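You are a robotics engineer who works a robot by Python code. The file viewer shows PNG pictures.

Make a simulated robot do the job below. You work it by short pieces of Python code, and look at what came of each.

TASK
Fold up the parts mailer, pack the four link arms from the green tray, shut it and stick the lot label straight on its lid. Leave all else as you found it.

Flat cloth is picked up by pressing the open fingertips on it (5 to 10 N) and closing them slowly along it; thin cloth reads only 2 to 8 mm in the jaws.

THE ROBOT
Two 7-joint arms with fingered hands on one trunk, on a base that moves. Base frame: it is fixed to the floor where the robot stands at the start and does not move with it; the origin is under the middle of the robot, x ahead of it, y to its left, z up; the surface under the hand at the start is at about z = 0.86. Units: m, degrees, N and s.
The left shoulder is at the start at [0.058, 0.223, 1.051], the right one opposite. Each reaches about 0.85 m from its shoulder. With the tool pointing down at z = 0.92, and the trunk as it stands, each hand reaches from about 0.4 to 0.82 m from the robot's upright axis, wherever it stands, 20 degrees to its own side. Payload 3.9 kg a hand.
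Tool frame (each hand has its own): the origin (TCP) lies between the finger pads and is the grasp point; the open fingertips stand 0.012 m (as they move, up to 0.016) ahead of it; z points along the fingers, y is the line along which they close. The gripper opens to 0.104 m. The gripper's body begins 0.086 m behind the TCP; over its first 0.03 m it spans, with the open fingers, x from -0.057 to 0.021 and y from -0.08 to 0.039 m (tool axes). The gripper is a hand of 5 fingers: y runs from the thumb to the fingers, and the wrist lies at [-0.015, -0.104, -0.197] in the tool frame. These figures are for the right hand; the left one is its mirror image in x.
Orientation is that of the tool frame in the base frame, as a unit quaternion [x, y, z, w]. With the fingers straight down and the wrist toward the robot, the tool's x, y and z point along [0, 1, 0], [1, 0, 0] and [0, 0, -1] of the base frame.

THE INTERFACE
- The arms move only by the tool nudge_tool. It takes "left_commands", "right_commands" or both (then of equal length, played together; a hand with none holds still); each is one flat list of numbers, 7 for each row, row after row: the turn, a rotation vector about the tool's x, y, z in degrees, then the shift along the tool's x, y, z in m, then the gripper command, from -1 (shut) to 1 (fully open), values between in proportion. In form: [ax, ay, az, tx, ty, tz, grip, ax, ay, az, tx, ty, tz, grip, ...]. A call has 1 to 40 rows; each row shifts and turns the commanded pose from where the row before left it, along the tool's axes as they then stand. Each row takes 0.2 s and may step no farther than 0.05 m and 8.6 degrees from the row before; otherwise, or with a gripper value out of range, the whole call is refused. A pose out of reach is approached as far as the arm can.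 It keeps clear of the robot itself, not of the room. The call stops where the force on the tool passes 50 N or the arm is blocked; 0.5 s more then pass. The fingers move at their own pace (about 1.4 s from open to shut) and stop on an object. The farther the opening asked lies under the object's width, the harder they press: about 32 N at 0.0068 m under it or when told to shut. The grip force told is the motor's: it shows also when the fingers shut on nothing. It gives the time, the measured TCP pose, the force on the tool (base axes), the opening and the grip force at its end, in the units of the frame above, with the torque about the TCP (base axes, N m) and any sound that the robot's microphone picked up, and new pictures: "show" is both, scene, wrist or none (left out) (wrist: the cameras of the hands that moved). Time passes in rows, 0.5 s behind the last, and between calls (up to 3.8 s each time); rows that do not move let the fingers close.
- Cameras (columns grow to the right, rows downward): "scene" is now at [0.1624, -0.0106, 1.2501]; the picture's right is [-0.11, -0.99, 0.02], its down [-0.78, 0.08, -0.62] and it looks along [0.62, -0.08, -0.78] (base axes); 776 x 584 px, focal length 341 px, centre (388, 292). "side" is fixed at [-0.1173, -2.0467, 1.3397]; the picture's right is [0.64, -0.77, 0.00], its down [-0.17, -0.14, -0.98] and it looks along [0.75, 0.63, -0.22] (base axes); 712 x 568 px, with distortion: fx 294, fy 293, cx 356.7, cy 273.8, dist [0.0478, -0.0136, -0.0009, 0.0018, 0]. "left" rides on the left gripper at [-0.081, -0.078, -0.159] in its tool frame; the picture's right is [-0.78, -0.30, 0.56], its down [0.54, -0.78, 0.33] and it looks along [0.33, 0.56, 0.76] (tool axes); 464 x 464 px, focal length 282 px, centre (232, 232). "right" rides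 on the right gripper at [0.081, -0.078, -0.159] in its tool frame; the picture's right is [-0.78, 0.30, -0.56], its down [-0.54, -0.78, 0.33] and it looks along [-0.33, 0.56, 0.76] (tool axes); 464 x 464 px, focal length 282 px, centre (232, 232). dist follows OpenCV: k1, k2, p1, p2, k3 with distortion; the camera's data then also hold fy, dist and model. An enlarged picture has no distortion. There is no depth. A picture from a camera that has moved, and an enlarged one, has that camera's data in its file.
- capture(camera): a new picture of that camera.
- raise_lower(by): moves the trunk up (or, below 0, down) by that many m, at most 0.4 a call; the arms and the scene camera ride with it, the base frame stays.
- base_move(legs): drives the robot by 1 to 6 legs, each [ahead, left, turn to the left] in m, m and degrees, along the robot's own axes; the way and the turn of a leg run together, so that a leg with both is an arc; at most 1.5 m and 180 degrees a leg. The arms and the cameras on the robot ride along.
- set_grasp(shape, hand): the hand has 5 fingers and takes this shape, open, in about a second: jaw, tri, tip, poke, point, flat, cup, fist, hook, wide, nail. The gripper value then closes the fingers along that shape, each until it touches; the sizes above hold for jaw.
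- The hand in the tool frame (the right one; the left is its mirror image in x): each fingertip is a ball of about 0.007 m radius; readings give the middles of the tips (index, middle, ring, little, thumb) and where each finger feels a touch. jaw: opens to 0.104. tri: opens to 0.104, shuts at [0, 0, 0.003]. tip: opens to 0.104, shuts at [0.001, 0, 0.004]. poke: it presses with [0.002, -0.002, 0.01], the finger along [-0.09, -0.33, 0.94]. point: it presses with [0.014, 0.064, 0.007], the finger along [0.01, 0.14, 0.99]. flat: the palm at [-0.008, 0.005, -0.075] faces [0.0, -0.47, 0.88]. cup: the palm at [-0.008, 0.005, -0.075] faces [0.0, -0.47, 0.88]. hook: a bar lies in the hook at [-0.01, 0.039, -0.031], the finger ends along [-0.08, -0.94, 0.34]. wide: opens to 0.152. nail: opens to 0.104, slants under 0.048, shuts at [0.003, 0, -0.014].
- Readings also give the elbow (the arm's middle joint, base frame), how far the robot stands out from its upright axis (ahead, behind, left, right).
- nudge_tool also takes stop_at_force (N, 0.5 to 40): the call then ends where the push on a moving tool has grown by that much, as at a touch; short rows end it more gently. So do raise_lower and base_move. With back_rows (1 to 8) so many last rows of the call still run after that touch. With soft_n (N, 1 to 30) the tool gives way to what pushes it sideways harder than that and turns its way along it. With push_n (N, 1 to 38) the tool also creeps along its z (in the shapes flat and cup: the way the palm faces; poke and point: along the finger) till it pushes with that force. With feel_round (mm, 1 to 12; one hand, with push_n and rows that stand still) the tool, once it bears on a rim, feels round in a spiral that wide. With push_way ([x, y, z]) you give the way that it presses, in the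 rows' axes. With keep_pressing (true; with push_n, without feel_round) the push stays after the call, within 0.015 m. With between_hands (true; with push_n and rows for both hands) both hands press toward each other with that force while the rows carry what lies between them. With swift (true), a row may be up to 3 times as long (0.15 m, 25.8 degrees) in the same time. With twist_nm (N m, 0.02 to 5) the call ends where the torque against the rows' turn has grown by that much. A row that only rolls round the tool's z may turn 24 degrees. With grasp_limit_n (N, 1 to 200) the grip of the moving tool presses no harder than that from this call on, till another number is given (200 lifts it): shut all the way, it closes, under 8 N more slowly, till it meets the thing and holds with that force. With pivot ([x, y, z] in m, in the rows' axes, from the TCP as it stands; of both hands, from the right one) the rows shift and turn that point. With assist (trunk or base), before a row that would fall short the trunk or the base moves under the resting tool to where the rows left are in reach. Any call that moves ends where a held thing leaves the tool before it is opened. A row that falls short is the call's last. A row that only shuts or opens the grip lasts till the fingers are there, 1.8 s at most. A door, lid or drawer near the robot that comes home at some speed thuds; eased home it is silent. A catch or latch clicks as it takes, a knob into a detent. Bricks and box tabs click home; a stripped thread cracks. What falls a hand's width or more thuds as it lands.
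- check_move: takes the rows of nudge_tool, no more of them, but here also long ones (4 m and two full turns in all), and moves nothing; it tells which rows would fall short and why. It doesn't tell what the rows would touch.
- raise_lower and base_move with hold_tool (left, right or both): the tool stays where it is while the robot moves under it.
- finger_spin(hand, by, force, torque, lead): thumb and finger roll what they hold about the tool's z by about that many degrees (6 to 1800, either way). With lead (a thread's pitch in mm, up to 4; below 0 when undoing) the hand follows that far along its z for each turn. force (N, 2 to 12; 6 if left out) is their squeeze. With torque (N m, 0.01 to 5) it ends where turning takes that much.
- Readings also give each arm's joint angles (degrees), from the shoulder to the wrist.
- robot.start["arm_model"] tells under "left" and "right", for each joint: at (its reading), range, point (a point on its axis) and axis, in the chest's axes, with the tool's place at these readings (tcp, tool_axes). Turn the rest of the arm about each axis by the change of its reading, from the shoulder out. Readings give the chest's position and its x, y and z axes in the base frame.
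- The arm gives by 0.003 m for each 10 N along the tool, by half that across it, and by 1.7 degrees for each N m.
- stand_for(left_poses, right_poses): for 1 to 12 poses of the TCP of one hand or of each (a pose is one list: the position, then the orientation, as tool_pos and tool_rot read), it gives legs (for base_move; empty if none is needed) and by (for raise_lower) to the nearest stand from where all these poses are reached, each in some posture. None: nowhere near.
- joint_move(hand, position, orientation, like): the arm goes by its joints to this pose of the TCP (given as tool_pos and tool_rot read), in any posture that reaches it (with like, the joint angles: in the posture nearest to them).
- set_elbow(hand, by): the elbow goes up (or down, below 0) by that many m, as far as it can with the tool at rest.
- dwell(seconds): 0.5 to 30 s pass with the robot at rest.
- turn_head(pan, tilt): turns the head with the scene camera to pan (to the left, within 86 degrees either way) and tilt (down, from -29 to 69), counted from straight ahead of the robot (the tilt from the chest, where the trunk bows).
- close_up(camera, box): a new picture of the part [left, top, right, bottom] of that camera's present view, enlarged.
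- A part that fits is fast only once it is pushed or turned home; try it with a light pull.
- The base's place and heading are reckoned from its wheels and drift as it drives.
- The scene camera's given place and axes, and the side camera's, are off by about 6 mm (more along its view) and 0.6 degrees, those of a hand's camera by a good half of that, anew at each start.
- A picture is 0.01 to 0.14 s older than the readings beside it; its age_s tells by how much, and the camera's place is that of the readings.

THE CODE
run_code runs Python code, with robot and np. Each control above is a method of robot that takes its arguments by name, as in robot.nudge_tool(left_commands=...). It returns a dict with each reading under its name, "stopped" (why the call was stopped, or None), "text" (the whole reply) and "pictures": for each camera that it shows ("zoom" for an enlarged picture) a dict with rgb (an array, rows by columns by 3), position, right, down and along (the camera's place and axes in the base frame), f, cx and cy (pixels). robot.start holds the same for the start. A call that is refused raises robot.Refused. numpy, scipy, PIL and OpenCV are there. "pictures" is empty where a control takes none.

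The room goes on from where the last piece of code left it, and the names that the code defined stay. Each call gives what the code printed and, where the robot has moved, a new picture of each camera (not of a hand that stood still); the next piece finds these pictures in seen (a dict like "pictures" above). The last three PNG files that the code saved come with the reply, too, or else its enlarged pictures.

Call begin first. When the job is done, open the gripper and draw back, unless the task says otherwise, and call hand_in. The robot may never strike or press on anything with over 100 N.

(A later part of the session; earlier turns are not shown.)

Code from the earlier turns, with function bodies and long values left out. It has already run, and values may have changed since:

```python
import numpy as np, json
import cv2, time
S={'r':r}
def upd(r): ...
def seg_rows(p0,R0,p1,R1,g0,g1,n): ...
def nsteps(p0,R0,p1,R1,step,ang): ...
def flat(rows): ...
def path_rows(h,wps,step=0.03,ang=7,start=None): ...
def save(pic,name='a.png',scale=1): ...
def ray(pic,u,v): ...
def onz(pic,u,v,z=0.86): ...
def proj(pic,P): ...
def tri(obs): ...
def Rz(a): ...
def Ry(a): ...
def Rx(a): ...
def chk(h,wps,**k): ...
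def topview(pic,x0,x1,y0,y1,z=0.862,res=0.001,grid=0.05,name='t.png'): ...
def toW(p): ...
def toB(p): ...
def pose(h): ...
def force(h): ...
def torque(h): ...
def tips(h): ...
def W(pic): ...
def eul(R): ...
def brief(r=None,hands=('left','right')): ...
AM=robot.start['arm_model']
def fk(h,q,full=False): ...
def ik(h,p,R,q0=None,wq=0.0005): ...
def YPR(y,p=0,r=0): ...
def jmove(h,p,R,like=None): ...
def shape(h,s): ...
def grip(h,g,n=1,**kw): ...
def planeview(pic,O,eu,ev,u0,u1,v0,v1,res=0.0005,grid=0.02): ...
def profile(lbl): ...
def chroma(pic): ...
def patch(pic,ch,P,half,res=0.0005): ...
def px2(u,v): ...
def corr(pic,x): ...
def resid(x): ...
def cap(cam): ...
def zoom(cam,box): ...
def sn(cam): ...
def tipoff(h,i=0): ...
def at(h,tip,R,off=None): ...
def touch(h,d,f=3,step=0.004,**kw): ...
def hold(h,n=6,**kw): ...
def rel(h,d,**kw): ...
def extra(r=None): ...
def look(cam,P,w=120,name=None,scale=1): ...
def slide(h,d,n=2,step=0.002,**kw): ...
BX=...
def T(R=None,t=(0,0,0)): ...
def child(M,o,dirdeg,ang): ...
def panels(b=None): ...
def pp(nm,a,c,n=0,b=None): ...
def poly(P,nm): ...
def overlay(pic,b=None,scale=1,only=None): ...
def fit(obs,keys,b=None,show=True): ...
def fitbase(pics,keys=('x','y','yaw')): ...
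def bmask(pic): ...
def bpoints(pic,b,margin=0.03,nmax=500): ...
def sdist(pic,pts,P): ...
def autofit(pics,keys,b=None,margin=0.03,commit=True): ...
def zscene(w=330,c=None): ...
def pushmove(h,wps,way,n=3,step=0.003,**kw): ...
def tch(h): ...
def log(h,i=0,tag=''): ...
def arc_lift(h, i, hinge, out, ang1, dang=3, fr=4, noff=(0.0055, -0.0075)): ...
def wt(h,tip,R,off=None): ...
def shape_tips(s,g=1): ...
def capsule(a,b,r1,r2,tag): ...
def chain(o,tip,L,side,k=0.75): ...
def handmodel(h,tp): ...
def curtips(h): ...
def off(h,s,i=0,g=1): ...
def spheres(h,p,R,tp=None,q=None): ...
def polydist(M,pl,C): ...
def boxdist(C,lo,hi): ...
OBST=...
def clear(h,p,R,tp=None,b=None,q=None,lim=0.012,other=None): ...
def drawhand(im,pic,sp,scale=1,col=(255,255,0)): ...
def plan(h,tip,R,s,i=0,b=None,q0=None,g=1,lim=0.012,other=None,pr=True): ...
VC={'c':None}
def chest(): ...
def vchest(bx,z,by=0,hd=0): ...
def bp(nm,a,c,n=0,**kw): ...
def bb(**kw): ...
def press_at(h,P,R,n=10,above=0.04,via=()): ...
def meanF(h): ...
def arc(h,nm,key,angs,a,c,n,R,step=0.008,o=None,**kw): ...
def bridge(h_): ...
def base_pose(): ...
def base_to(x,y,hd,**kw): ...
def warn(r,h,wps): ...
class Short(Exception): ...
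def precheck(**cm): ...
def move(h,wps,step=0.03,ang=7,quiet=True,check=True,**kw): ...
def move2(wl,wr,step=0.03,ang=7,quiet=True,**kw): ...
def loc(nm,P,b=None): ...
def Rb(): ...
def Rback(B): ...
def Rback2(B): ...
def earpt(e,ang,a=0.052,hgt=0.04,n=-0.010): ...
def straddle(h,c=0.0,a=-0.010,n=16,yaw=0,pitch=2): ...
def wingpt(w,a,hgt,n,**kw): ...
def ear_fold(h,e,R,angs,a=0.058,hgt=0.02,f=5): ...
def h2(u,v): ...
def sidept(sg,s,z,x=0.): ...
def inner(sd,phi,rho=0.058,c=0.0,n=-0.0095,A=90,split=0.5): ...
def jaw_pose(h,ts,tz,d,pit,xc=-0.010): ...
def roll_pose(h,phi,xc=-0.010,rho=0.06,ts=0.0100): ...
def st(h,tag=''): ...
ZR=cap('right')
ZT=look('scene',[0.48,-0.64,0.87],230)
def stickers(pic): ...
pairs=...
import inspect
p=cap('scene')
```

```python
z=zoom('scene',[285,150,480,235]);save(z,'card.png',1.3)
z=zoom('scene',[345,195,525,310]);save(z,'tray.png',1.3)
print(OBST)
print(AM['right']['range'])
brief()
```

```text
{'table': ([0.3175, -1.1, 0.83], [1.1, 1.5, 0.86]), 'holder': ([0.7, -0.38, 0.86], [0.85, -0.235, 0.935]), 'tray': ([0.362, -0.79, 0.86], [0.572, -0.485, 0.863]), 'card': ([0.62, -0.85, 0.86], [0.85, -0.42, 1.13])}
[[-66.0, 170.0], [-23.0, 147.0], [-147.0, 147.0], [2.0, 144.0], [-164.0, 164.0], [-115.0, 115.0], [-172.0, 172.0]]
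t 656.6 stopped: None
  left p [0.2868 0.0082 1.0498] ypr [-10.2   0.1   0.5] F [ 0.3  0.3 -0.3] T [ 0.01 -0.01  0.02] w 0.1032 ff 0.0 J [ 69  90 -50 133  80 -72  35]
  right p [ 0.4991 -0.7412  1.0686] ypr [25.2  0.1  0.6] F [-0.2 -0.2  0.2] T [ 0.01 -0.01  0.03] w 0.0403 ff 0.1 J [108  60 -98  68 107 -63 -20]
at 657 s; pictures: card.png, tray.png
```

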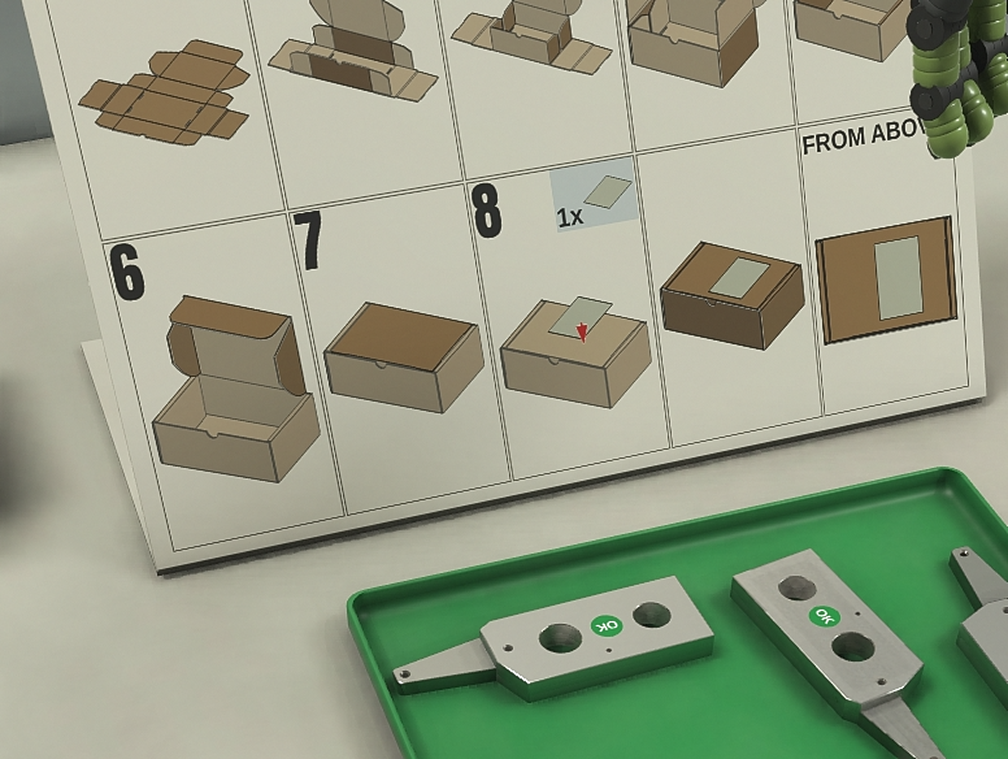

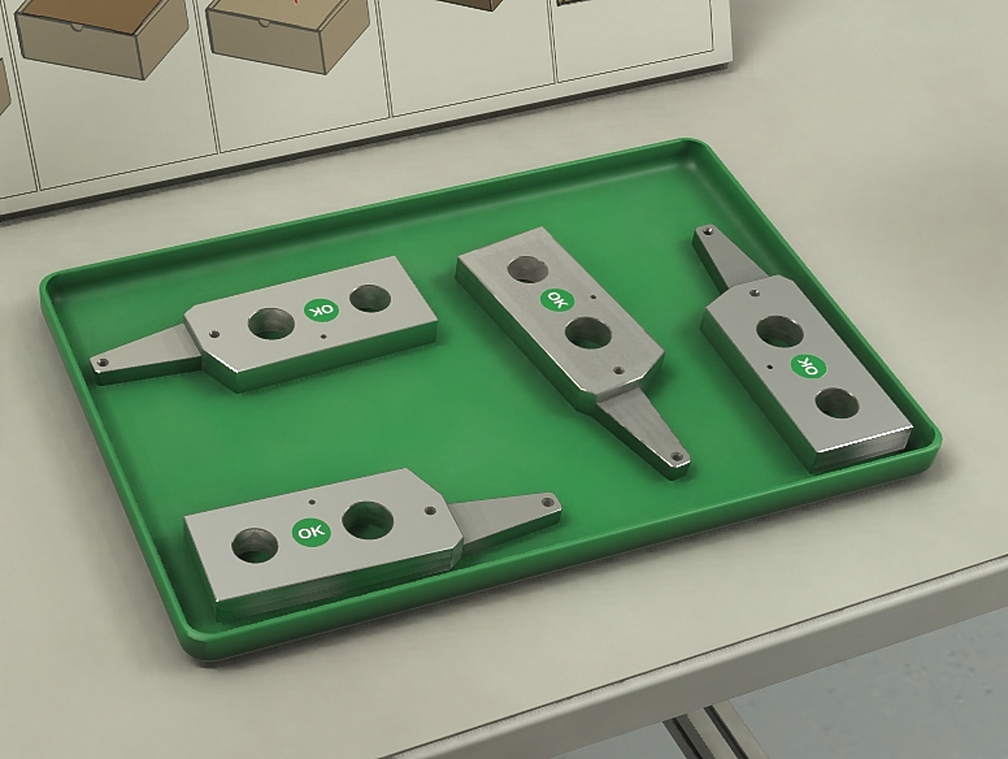

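```python
PARTS={'A':(0.513,-0.592,90),'B':(0.4853,-0.6825,186.5),'C':(0.4162,-0.7555,-1.6),'D':(0.4068,-0.5423,-94.3)}
def com(k,u=0.01):
    x,y,a=PARTS[k];return np.array([x+u*np.cos(np.radians(a)),y+u*np.sin(np.radians(a)),0.8715])
g0=0.25
tp=shape_tips('jaw',g0);print(tp)
def pl2(h,p,R,g=g0,q0=None,s='jaw',lim=0.012,tag=''):
    q,ep,er=ik(h,np.array(p),R,q0);c=clear(h,np.array(p),R,shape_tips(s,g),None,q,lim)
    print(tag,np.array(p).round(3),eul(R),q.round().astype(int),'' if ep<0.002 and er<1 else 'SHORT %.3f %.0f'%(ep,er),c);return q
for st_ in [(-0.08,1.18,-0.17,0),(-0.06,1.18,-0.12,0),(-0.04,1.2,-0.2,10)]:
    vchest(*st_);print(st_)
    q0=[80,50,-80,80,100,-60,-20]
    for k,yw in(('A',0),('D',-4.3),('B',96.5),('C',88.4)):
        pl2('right',com(k)+[0,0,0.004],YPR(yw),q0=q0,tag=k)
    for z in(0.876,1.0):
        pl2('right',[BX['x'],BX['y'],z],YPR(-1.8),q0=q0,tag='box')
VC['c']=None
```

```text
[[ 0.0062  0.0387  0.0036]
 [-0.0109  0.0396  0.0041]
 [-0.0277  0.0402 -0.0003]
 [-0.0423  0.0394 -0.0163]
 [ 0.0001 -0.0397  0.0024]]
(-0.08, 1.18, -0.17, 0)
A [ 0.513 -0.582  0.876] [0. 0. 0.] [ 74  60 -80  77  68 -46  24]  {'table': 'm3:4 i3:5 t3:6', 'tray': 'm3:1 i3:2 t3:3'}
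D [ 0.406 -0.552  0.876] [-4.3  0.   0. ] [ 66  74 -78 107  51 -51  49]  {'table': 'm3:4 i3:5 t3:6', 'tray': 'm3:1 i3:2 t3:3'}
B [ 0.475 -0.684  0.876] [96.5  0.   0. ] [  81   38  -73    7  108  -97 -128] SHORT 0.027 8 {'table': 'm3:4 i3:5 t3:6', 'tray': 'm3:1 i3:2 t3:3'}
C [ 0.426 -0.756  0.876] [88.4  0.   0. ] [  80   46  -74    7  111  -97 -128] SHORT 0.026 8 {'table': 'm3:4 i3:5 t3:6', 'tray': 'm3:1 i3:2 t3:4'}
box [ 0.455 -0.031  0.876] [-1.8  0.   0. ] [  88   -9 -104   67   52  -72   90]  {'base': 'm3:3 i3:3 t3:4', 'table': 'm3:5 i3:5 t3:6'}
box [ 0.455 -0.031  1.   ] [-1.8  0.   0. ] [ 98  -7 -94  71  60 -82  83]  {}
(-0.06, 1.18, -0.12, 0)
A [ 0.513 -0.582  0.876] [0. 0. 0.] [ 74  65 -82  76  75 -43  15]  {'table': 'm3:4 i3:5 t3:6', 'tray': 'm3:1 i3:2 t3:3'}
D [ 0.406 -0.552  0.876] [-4.3  0.   0. ] [ 68  81 -82 105  57 -45  42]  {'table': 'm3:4 i3:5 t3:6', 'tray': 'm3:1 i3:2 t3:3'}
B [ 0.475 -0.684  0.876] [96.5  0.   0. ] [  81   42  -72    7  106  -97 -132] SHORT 0.033 11 {'table': 'm3:4 i3:5 t3:6', 'tray': 'm3:1 i3:2 t3:3'}
C [ 0.426 -0.756  0.876] [88.4  0.   0. ] [  80   50  -76    7  112  -96 -132] SHORT 0.035 11 {'table': 'm3:4 i3:5 t3:6', 'tray': 'm3:1 i3:2 t3:4'}
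box [ 0.455 -0.031  0.876] [-1.8  0.   0. ] [  88    1 -103   83   49  -75   94]  {'base': 'm3:3 i3:3 t3:4', 'table': 'm3:5 i3:5 t3:6'}
box [ 0.455 -0.031  1.   ] [-1.8  0.   0. ] [101   3 -96  86  61 -82  88]  {}
(-0.04, 1.2, -0.2, 10)
A [ 0.513 -0.582  0.876] [0. 0. 0.] [ 65  79 -82  97  58 -42  43]  {'table': 'm3:4 i3:5 t3:6', 'tray': 'm3:1 i3:2 t3:3'}
D [ 0.406 -0.552  0.876] [-4.3  0.   0. ] [ 69  91 -94 122  38 -47  69]  {'table': 'm3:4 i3:5 t3:6', 'tray': 'm3:1 i3:2 t3:3'}
B [ 0.475 -0.684  0.876] [96.5  0.   0. ] [  68   58  -69   26  116  -99 -121]  {'table': 'm3:4 i3:5 t3:6', 'tray': 'm3:1 i3:2 t3:3'}
C [ 0.426 -0.756  0.876] [88.4  0.   0. ] [  64   65  -68   23  120  -99 -123]  {'table': 'm3:4 i3:5 t3:6', 'tray': 'm3:1 i3:2 t3:4'}
box [ 0.455 -0.031  0.876] [-1.8  0.   0. ] [  82   -1 -101   78   45  -81   99]  {'base': 'm3:3 i3:3 t3:4', 'table': 'm3:5 i3:5 t3:6'}
box [ 0.455 -0.031  1.   ] [-1.8  0.   0. ] [ 93   1 -93  82  55 -90  94]  {}
at 657 s; pictures: none, as the robot has not moved
```

```python
move('right',[((0.38,-0.72,1.07),YPR(20))])
move('left',[((0.26,0.06,1.06),YPR(-10))])
base_to(-0.04,-0.2,10)
upd(robot.turn_head(pan=-35,tilt=48))
brief();print([l for l in S['r']['text'].split('\n') if 'stands out' in l or 'chest' in l])
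p=cap('scene');save(p,'s.png',1.5)
```

```text
base [-0.041 -0.2   10.2  ] None
t 662.2 stopped: None
  left p [0.2301 0.2341 1.0588] ypr [-0.2  0.2  0.1] F [-0.4 -0.1 -0.8] T [-0.02 -0.01  0.05] w 0.1032 ff 0.0 J [ 68 102 -51 130  90 -64  22]
  right p [ 0.4831 -0.5136  1.0706] ypr [29.6 -0.1 -0.5] F [-0.1 -0.   0.6] T [0.01 0.02 0.  ] w 0.0403 ff 0.2 J [113  81 -96 103  94 -66   4]
['stands out: [0.529, 0.373, 0.617, 0.606]', 'chest position: [-0.0847, 0.0892, 1.1761]', 'chest axes: [[0.98, -0.1953, -0.0373], [0.1954, 0.9807, 0.0001], [0.0366, -0.0074, 0.9993]]']
at 662 s; pictures: scene, right, left, side, s.png
```

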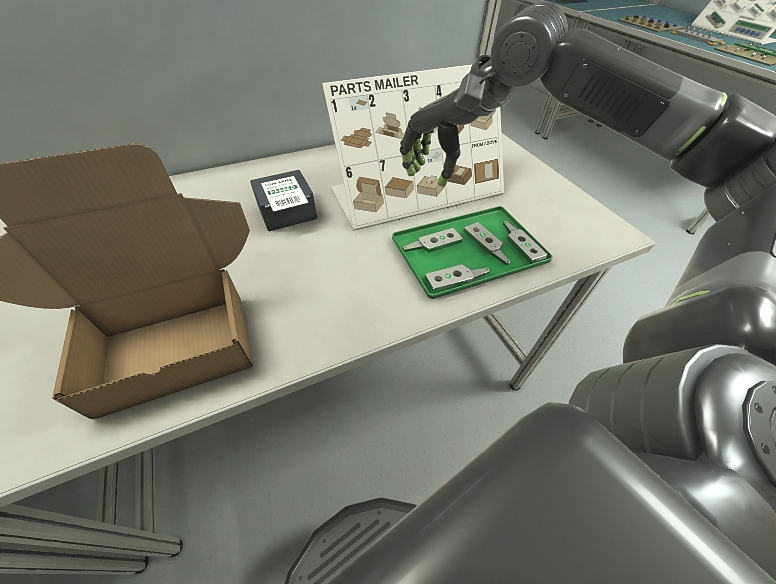

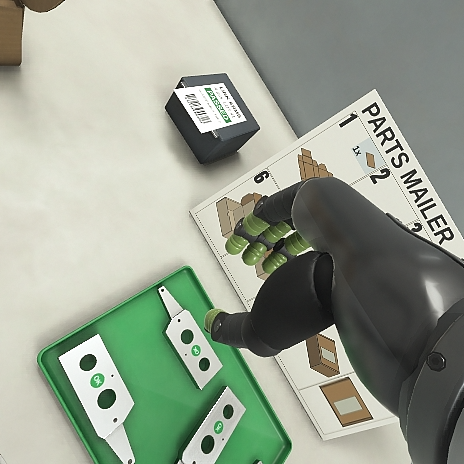

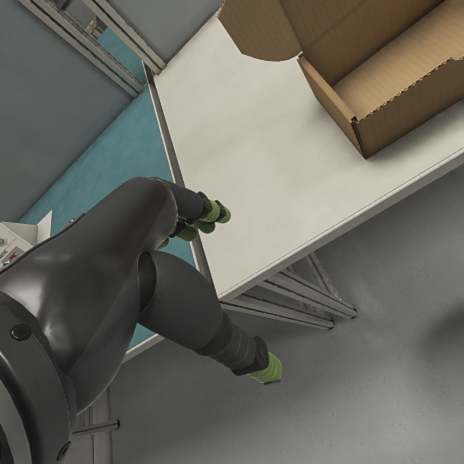

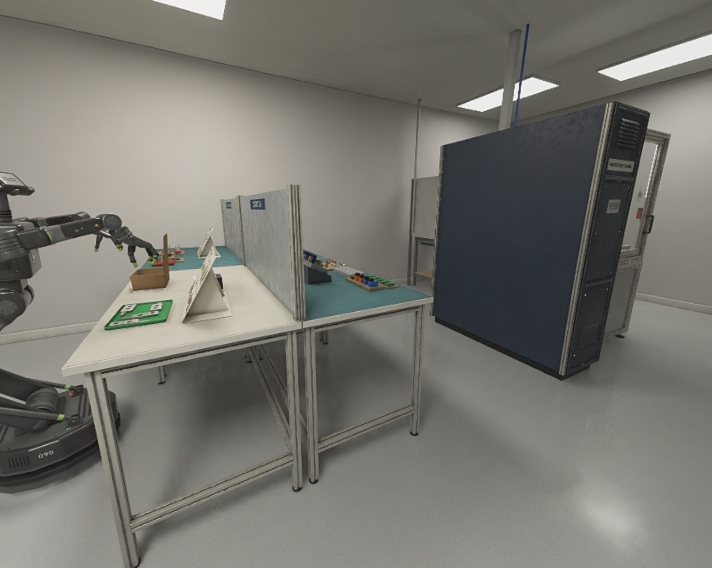

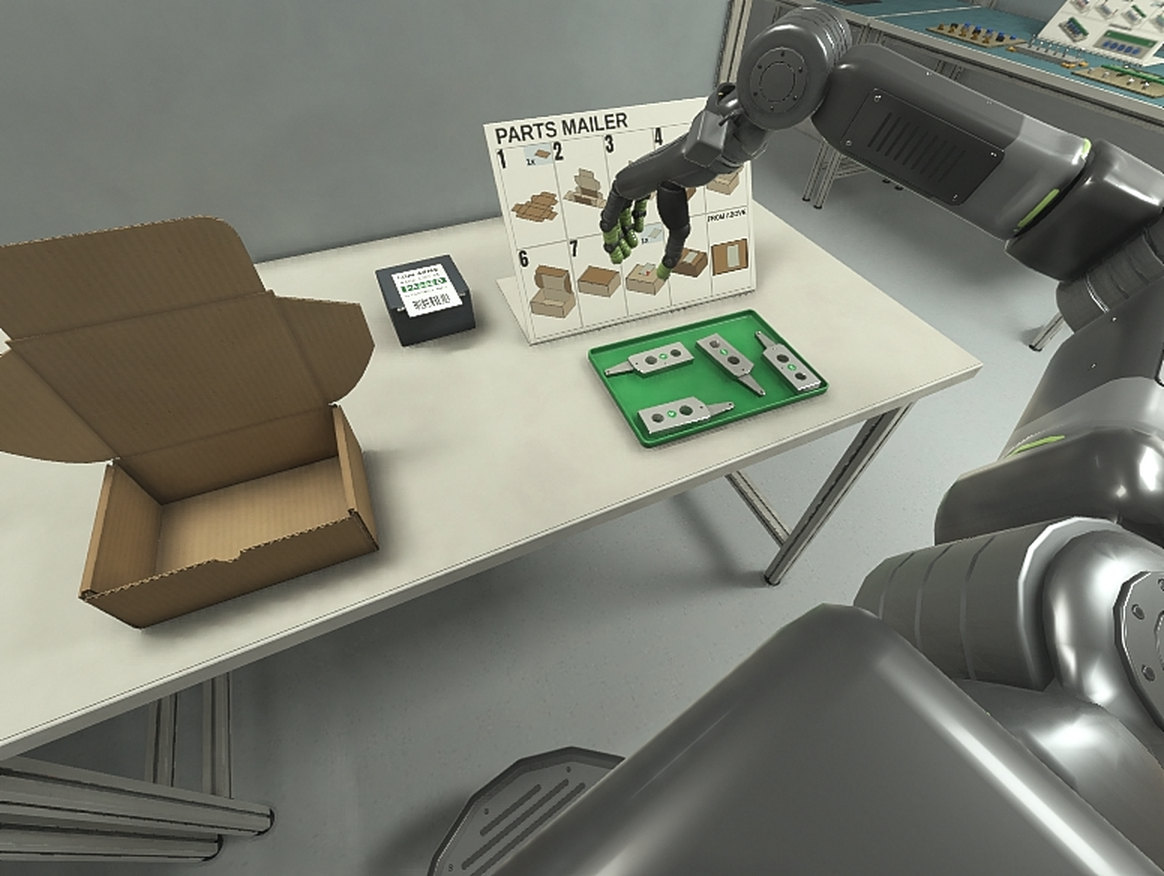

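```python
def outline(k,z=0.8765):
    x,y,a=PARTS[k];pts=np.array([(-.04,-.0205),(.043,-.0205),(.053,-.01),(.094,-.004),(.094,.004),(.053,.01),(.043,.0205),(-.04,.0205)])
    return np.c_[pts,np.zeros(8)]@Rz(a).T+[x,y,z]
def drawparts(pic,name,scale=2,keys=None):
    im=cv2.resize(np.ascontiguousarray(pic['rgb']),None,fx=scale,fy=scale,interpolation=cv2.INTER_CUBIC)
    for k in keys or PARTS:
        uv=(proj(pic,outline(k))+0.5)*scale-0.5
        cv2.polylines(im,[np.round(uv*16).astype(np.int32)],True,(255,0,0),1,cv2.LINE_AA,4)
        c=(proj(pic,np.array([*PARTS[k][:2],0.8765]))+0.5)*scale-0.5;cv2.drawMarker(im,tuple(np.round(c).astype(int).tolist()),(255,0,255),cv2.MARKER_CROSS,8,1)
    save(im,name)
P=com('B');R=YPR(96.5)
move('right',[((0.46,-0.62,1.05),YPR(60),0.2),(P+[0,0,0.08],R)])
brief(h=('right',)) if False else brief()
drawparts(cap('right'),'r.png')
drawparts(look('scene',[0.46,-0.64,0.87],170),'z.png',1)
```

```text
t 665.5 stopped: None
  left p [0.2306 0.2338 1.0588] ypr [-0.2  0.2  0.1] F [-0.2  0.2 -0.2] T [-0.03 -0.03  0.  ] w 0.1032 ff 0.1 J [ 68 102 -52 130  90 -63  22]
  right p [ 0.4777 -0.6828  0.9507] ypr [96.5  0.3  0.2] F [ 0.5  0.2 -0.3] T [-0.01  0.02  0.  ] w 0.061 ff 0.1 J [  93   65 -100   37  131 -100 -113]
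at 666 s; pictures: scene, right, side, r.png, z.png
```

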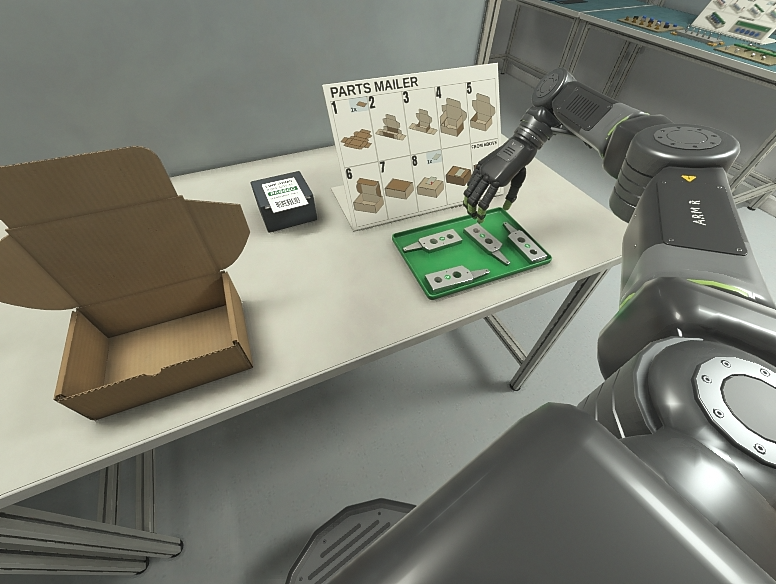

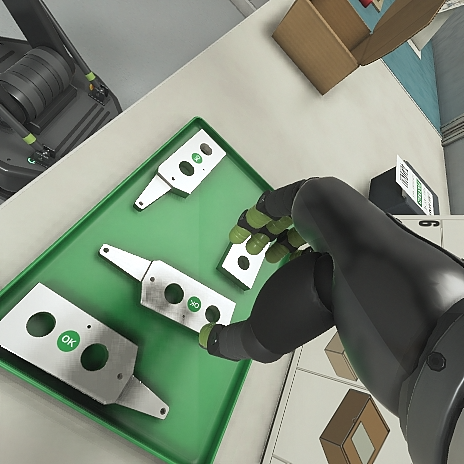

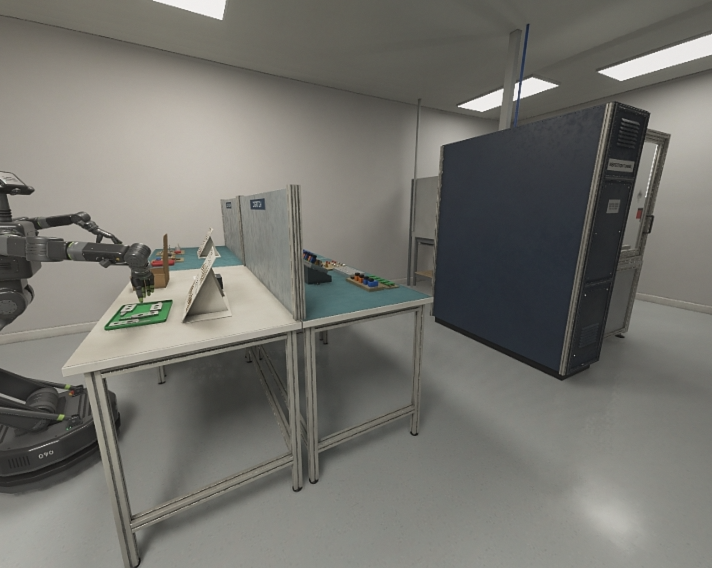

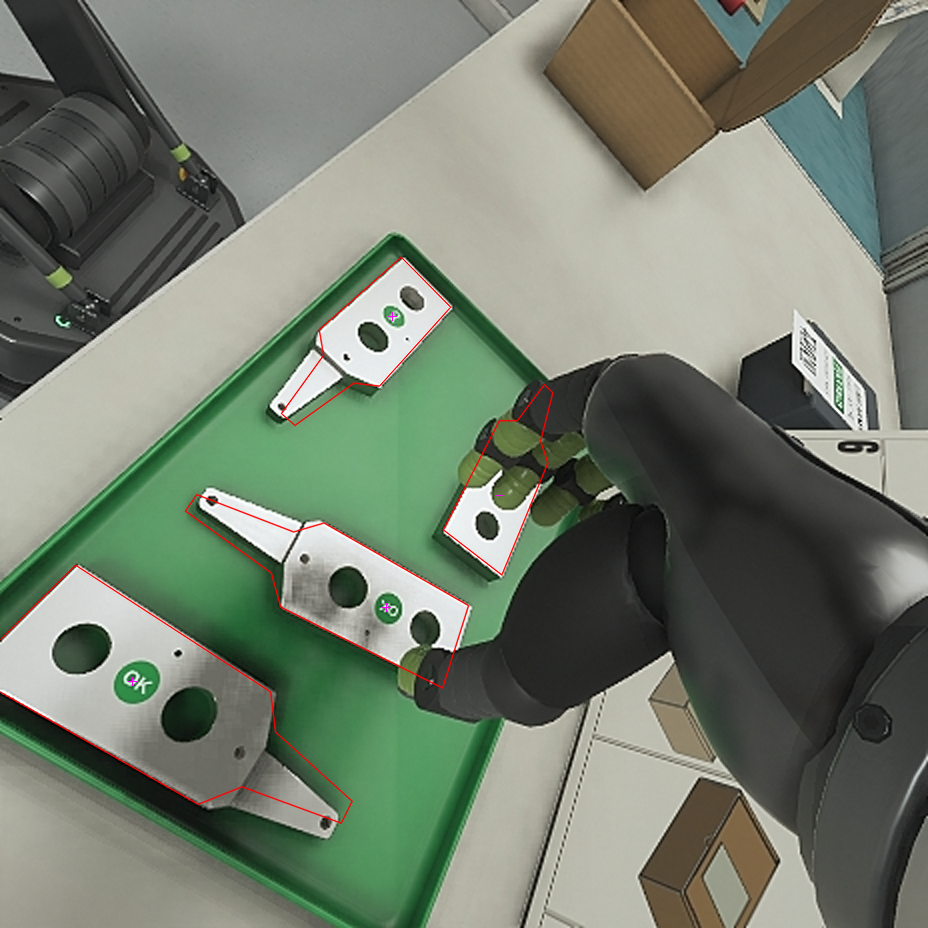

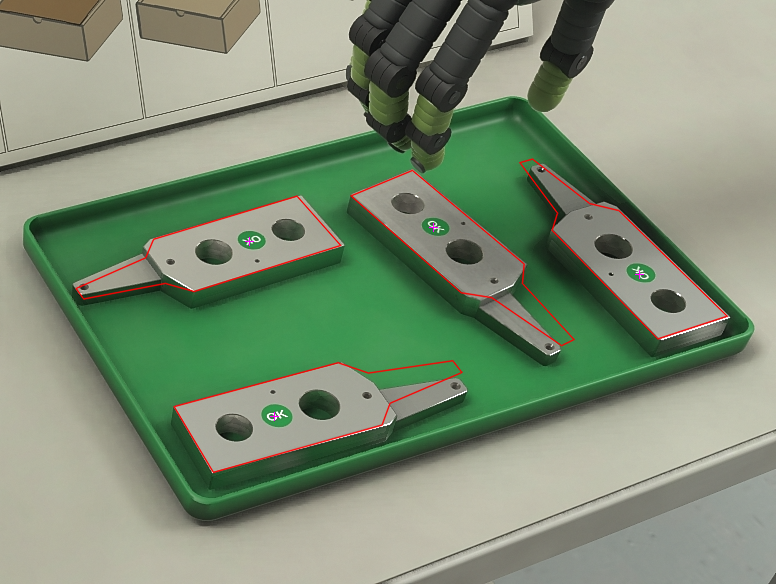

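```python
def pick(k,yaw,u=0.008,lift=0.03):
    P=com(k,u);R=YPR(yaw)
    move('right',[(P+[0,0,0.05],R,0.15)]);move('right',[(P+[0,0,0.024],R)],step=0.015)
    print('above',pose('right')[0]-P)
    move('right',[(P+[0,0,0.000],R)],step=0.003,stop_at_force=3);log('right',1,'down')
    if S['r']['stopped']:
        if pose('right')[0][2]>0.8795: raise Short('landed on something')
        rel('right',[0,0,0.001])
    grip('right',-1,1,grasp_limit_n=25);grip('right',-1,2);brief();log('right',1,'grip')
    rel('right',[0,0,lift],step=0.008);brief()
pick('B',96.5)
save(look('scene',[0.46,-0.64,0.87],140),'z.png')
```

```text
above [-0.0004  0.0013  0.0237]
down right tip [ 0.4843 -0.6466  0.8722] F [0.1 0.3 0.2]  c1:[-2.6 -1.9 -8. ] stopped in row 8 (right hand): the force on the tool changed
t 671.9 stopped: None
  left p [0.2307 0.2339 1.0588] ypr [-0.2  0.2  0.1] F [-0.2  0.3  0.6] T [-0.01  0.01  0.01] w 0.1032 ff 0.0 J [ 68 102 -52 130  90 -63  22]
  right p [ 0.4774 -0.6844  0.8759] ypr [96.5  0.2  0.1] F [-0.4 -0.6 -0.3] T [ 0.03 -0.01 -0.01] w 0.0323 ff 24.5 J [  81   61  -96   30  134  -96 -120]
grip right tip [ 0.4853 -0.6601  0.8713] F [-0.4 -0.6 -0.3]  c0:[ 0.4 -3.4  0. ] c1:[ 1.3 -3.   0.8] c2:[-0.  -4.3 -0.7] c4:[-1.1  4.2  0.3] 
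t 673.2 stopped: None
  left p [0.2304 0.2334 1.0595] ypr [-0.2  0.2  0.1] F [-0.8 -0.6 -0.4] T [0.02 0.02 0.01] w 0.1032 ff 0.0 J [ 68 102 -52 130  90 -63  22]
  right p [ 0.4771 -0.6852  0.9082] ypr [96.3  0.2  0.1] F [-0.1  0.2 -1.4] T [-0.03 -0.    0.  ] w 0.0318 ff 24.6 J [  84   63  -96   34  131  -97 -117]
at 673 s; pictures: scene, right, side, z.png
```

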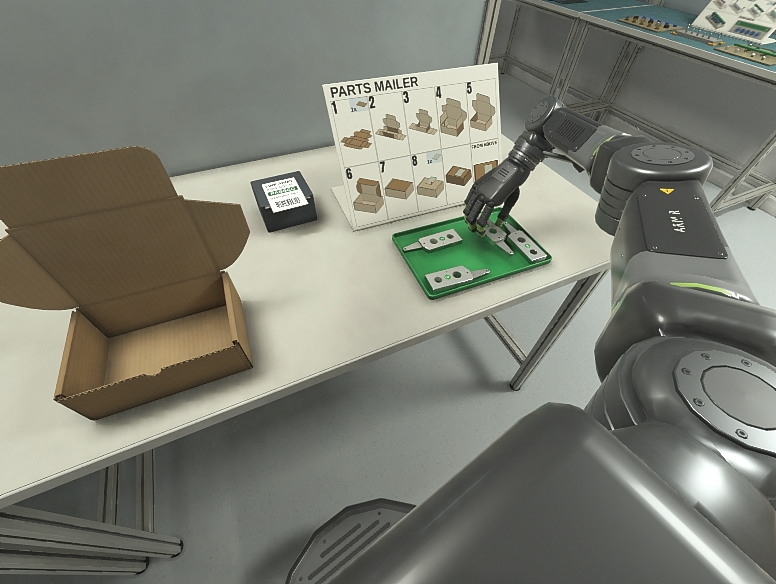

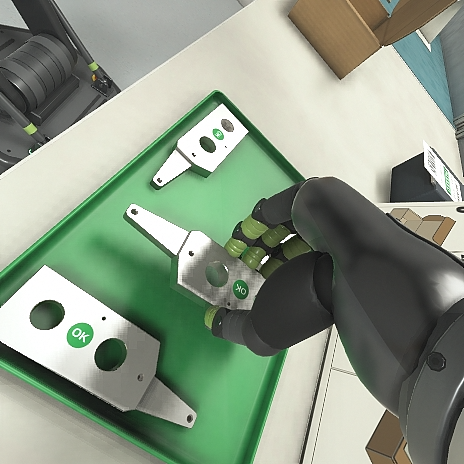

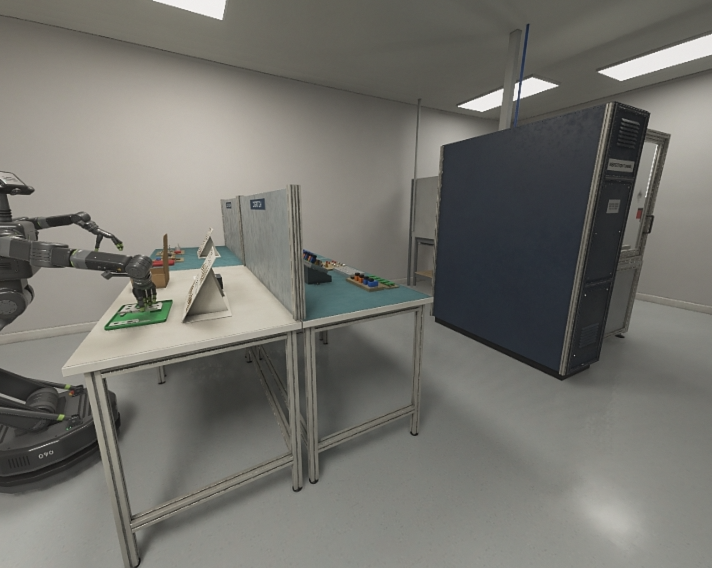

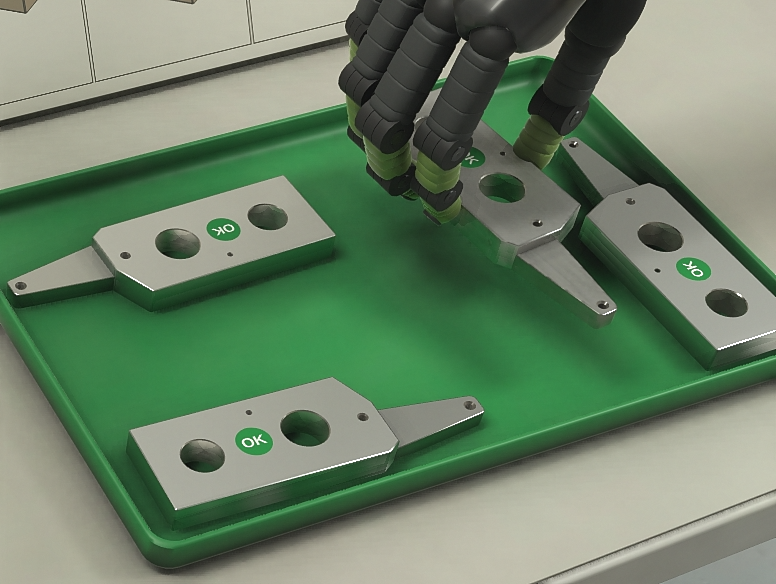

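```python
def overbox(dx,dy,z=1.0): return bp('base',dx,dy,0)*[1,1,0]+[0,0,z]
Rw=Rb()@YPR(0)
move('right',[((0.46,-0.66,0.99),YPR(90)),((0.44,-0.45,1.0),YPR(30)),((0.44,-0.25,1.0),Rw),(overbox(0,-0.017),Rw)],step=0.025,ang=6)
brief()
zz=look('scene',[0.47,-0.03,0.95],330)
overlay(zz,BX,1.3)
```

```text
t 680.5 stopped: None
  left p [0.2301 0.2342 1.059 ] ypr [-0.2  0.2 -0. ] F [ 0.4  0.5 -0.4] T [ 0.02 -0.   -0.03] w 0.1032 ff 0.1 J [ 68 102 -52 130  90 -64  23]
  right p [ 0.4522 -0.0479  0.9973] ypr [-1.4 -0.  -0.2] F [ 0.7  0.8 -1.2] T [ 0.02 -0.01 -0.01] w 0.0307 ff 24.9 J [ 97   4 -93  87  59 -90  95]
at 681 s; pictures: scene, right, side, 1139_zoom.png
```

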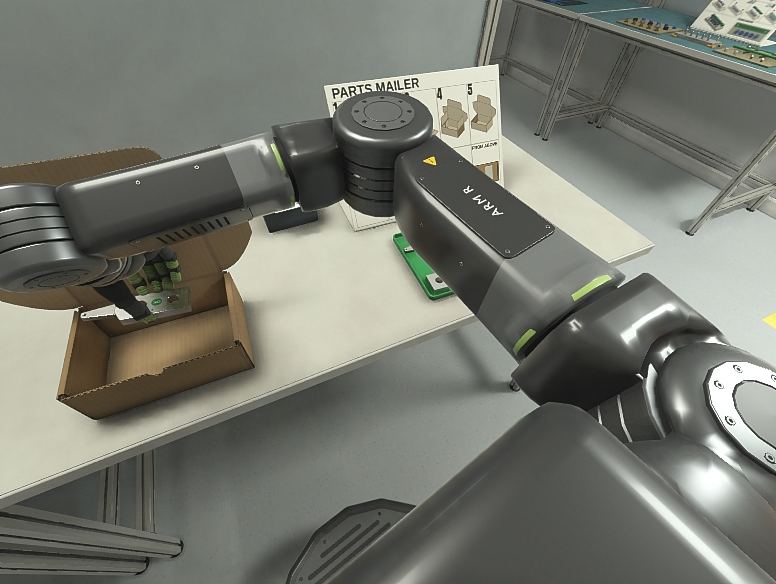

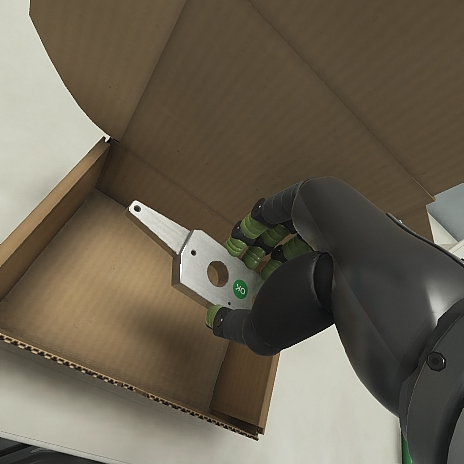

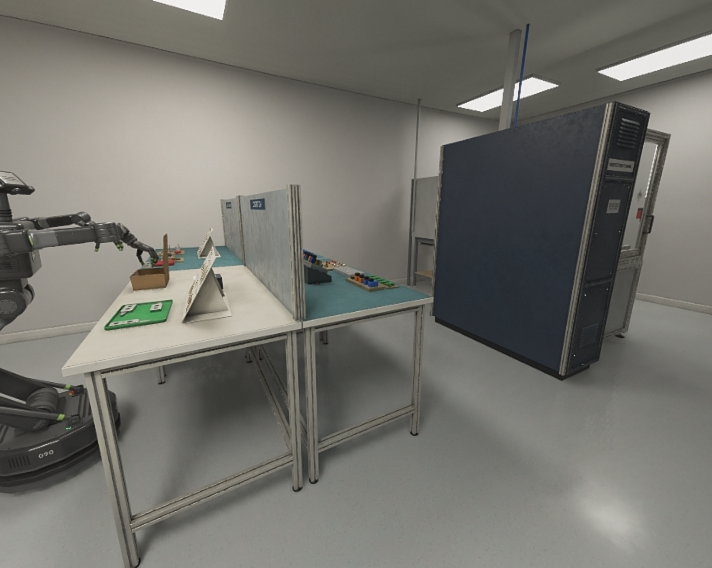

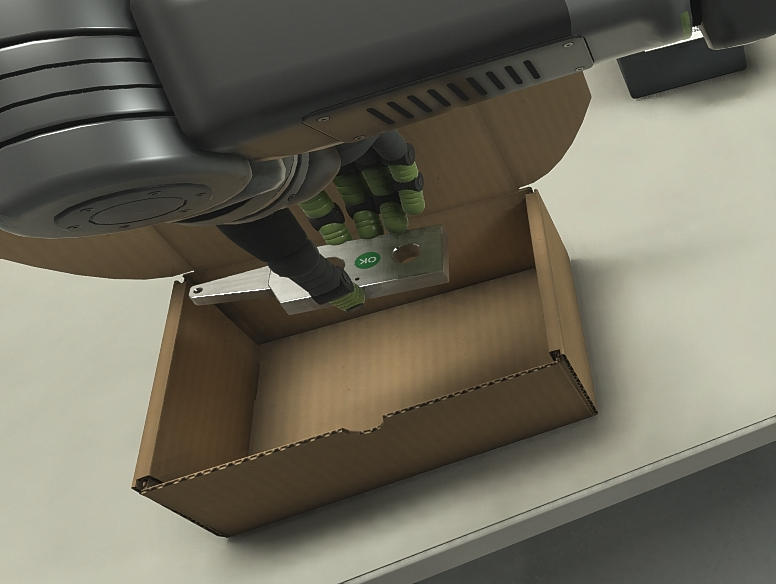

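```python
save(overlay(cap('right'),BX,2),'o1.png');save(overlay(zz,BX,1.3),'o2.png')
for dx in(0.010,0.015,0.02,0.025):
    for g in(-0.35,-0.05):
        pl2('right',overbox(dx,-0.017,0.8755),Rw,g=g,tag='dx %.3f g %.2f'%(dx,g),lim=0.015)
```

```text
dx 0.010 g -0.35 [ 0.465 -0.048  0.876] [-1.8  0.   0. ] [  86    3 -102   81   48  -80   99]  {'base': 'm3:2 i3:3 t3:3', 'B': 'm1:14 m2:15', 'table': 'm3:4 i3:5 t3:5'}
dx 0.010 g -0.05 [ 0.465 -0.048  0.876] [-1.8  0.   0. ] [  86    3 -102   81   48  -80   99]  {'base': 'm3:2 i3:3 t3:3', 'B': 'm1:9 m2:9 r1:14', 'table': 'm3:4 i3:5 t3:5'}
dx 0.015 g -0.35 [ 0.47  -0.048  0.876] [-1.8  0.   0. ] [  86    3 -102   80   49  -80   98]  {'base': 'm3:2 i3:3 t3:3', 'B': 'm1:9 m2:10 r1:13', 'table': 'm3:4 i3:5 t3:5'}
dx 0.015 g -0.05 [ 0.47  -0.048  0.876] [-1.8  0.   0. ] [  86    3 -102   80   49  -80   98]  {'base': 'm3:2 i3:3 t3:3', 'B': 'm1:4 m2:4 r1:9', 'table': 'm3:4 i3:5 t3:5'}
dx 0.020 g -0.35 [ 0.475 -0.048  0.876] [-1.8  0.   0. ] [  86    3 -102   79   49  -79   97]  {'base': 'm3:2 i3:3 t3:3', 'B': 'm1:4 m2:5 r1:8', 'table': 'm3:4 i3:5 t3:5'}
dx 0.020 g -0.05 [ 0.475 -0.048  0.876] [-1.8  0.   0. ] [  86    3 -102   79   49  -79   97]  {'base': 'm3:2 i3:3 t3:3', 'B': 'm1:-1 m2:-1 r1:4', 'lid': 'm1:14', 'table': 'm3:4 i3:5 t3:5'}
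dx 0.025 g -0.35 [ 0.48  -0.049  0.876] [-1.8  0.   0. ] [  86    3 -102   78   49  -79   96]  {'base': 'm3:2 i3:3 t3:3', 'B': 'm1:0 m2:0 r1:3', 'lid': 'm1:12 r1:15', 'table': 'm3:4 i3:5 t3:5'}
dx 0.025 g -0.05 [ 0.48  -0.049  0.876] [-1.8  0.   0. ] [  86    3 -102   78   49  -79   96]  {'base': 'm3:2 i3:3 t3:3', 'B': 'm1:-6 m2:-5 r1:-1', 'lid': 'm1:10 r1:13 i1:14', 'table': 'm3:4 i3:5 t3:5'}
at 681 s; pictures: o1.png, o2.png
```

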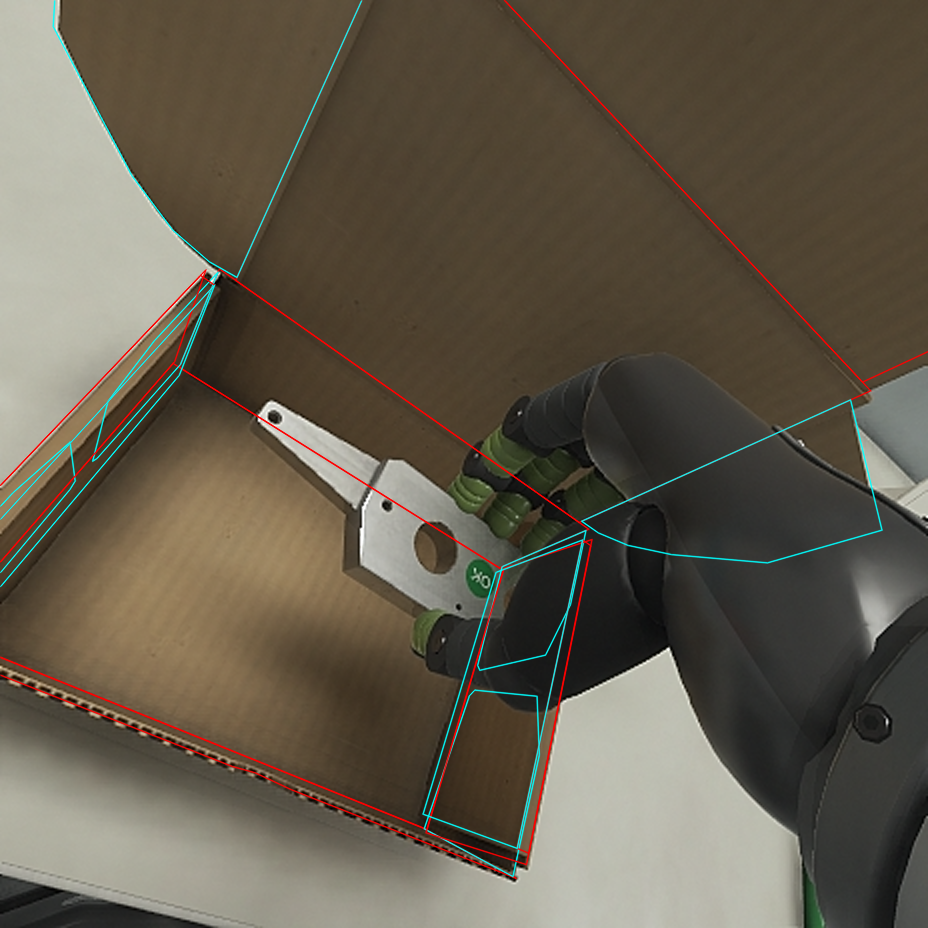

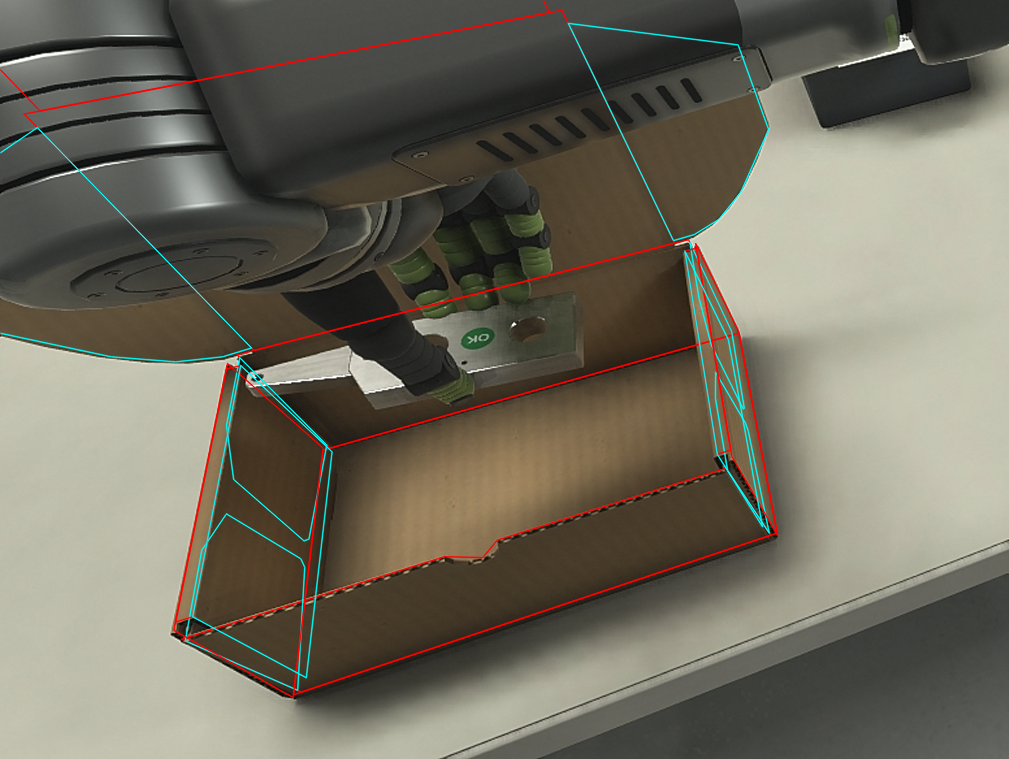

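```python
def place(dx,dy,zexp,gopen=-0.05):
    move('right',[(overbox(dx,dy,0.975),Rw)],step=0.015)
    move('right',[(overbox(dx,dy,zexp+0.025),Rw)],step=0.012,stop_at_force=4)
    if S['r']['stopped']: log('right',1,'early');raise Short('early')
    move('right',[(overbox(dx,dy,zexp-0.006),Rw)],step=0.003,stop_at_force=2.5);log('right',1,'set');print(pose('right')[0])
    if not S['r']['stopped']: raise Short('no touch')
    grip('right',gopen,1);grip('right',gopen,1);log('right',1,'open')
    rel('right',[0,0,0.025],step=0.008);p=pose('right')[0]
    move('right',[(overbox(min(dx,0.005),dy,1.0),Rw)],step=0.02)
place(0.016,-0.017,0.8745)
save(overlay(cap('right'),BX,2,['base']),'o1.png')
```

```text
set right tip [ 0.4929 -0.0593  0.8798] F [-1.1 -0.5 -0.1]  c0:[-4.7  0.3 -0.5] c1:[-4.9  0.   0.7] c2:[-3.3 -1.7 -5.7] c4:[ 5.  -0.9  0. ] stopped in row 8 (right hand): the force on the tool changed
[ 0.4698 -0.0481  0.8842]
open right tip [ 0.5    -0.0596  0.8801] F [-1.5 -0.  -0.6]  c1:[32.  -1.3 37.8]
at 691 s; pictures: scene, right, side, o1.png
```

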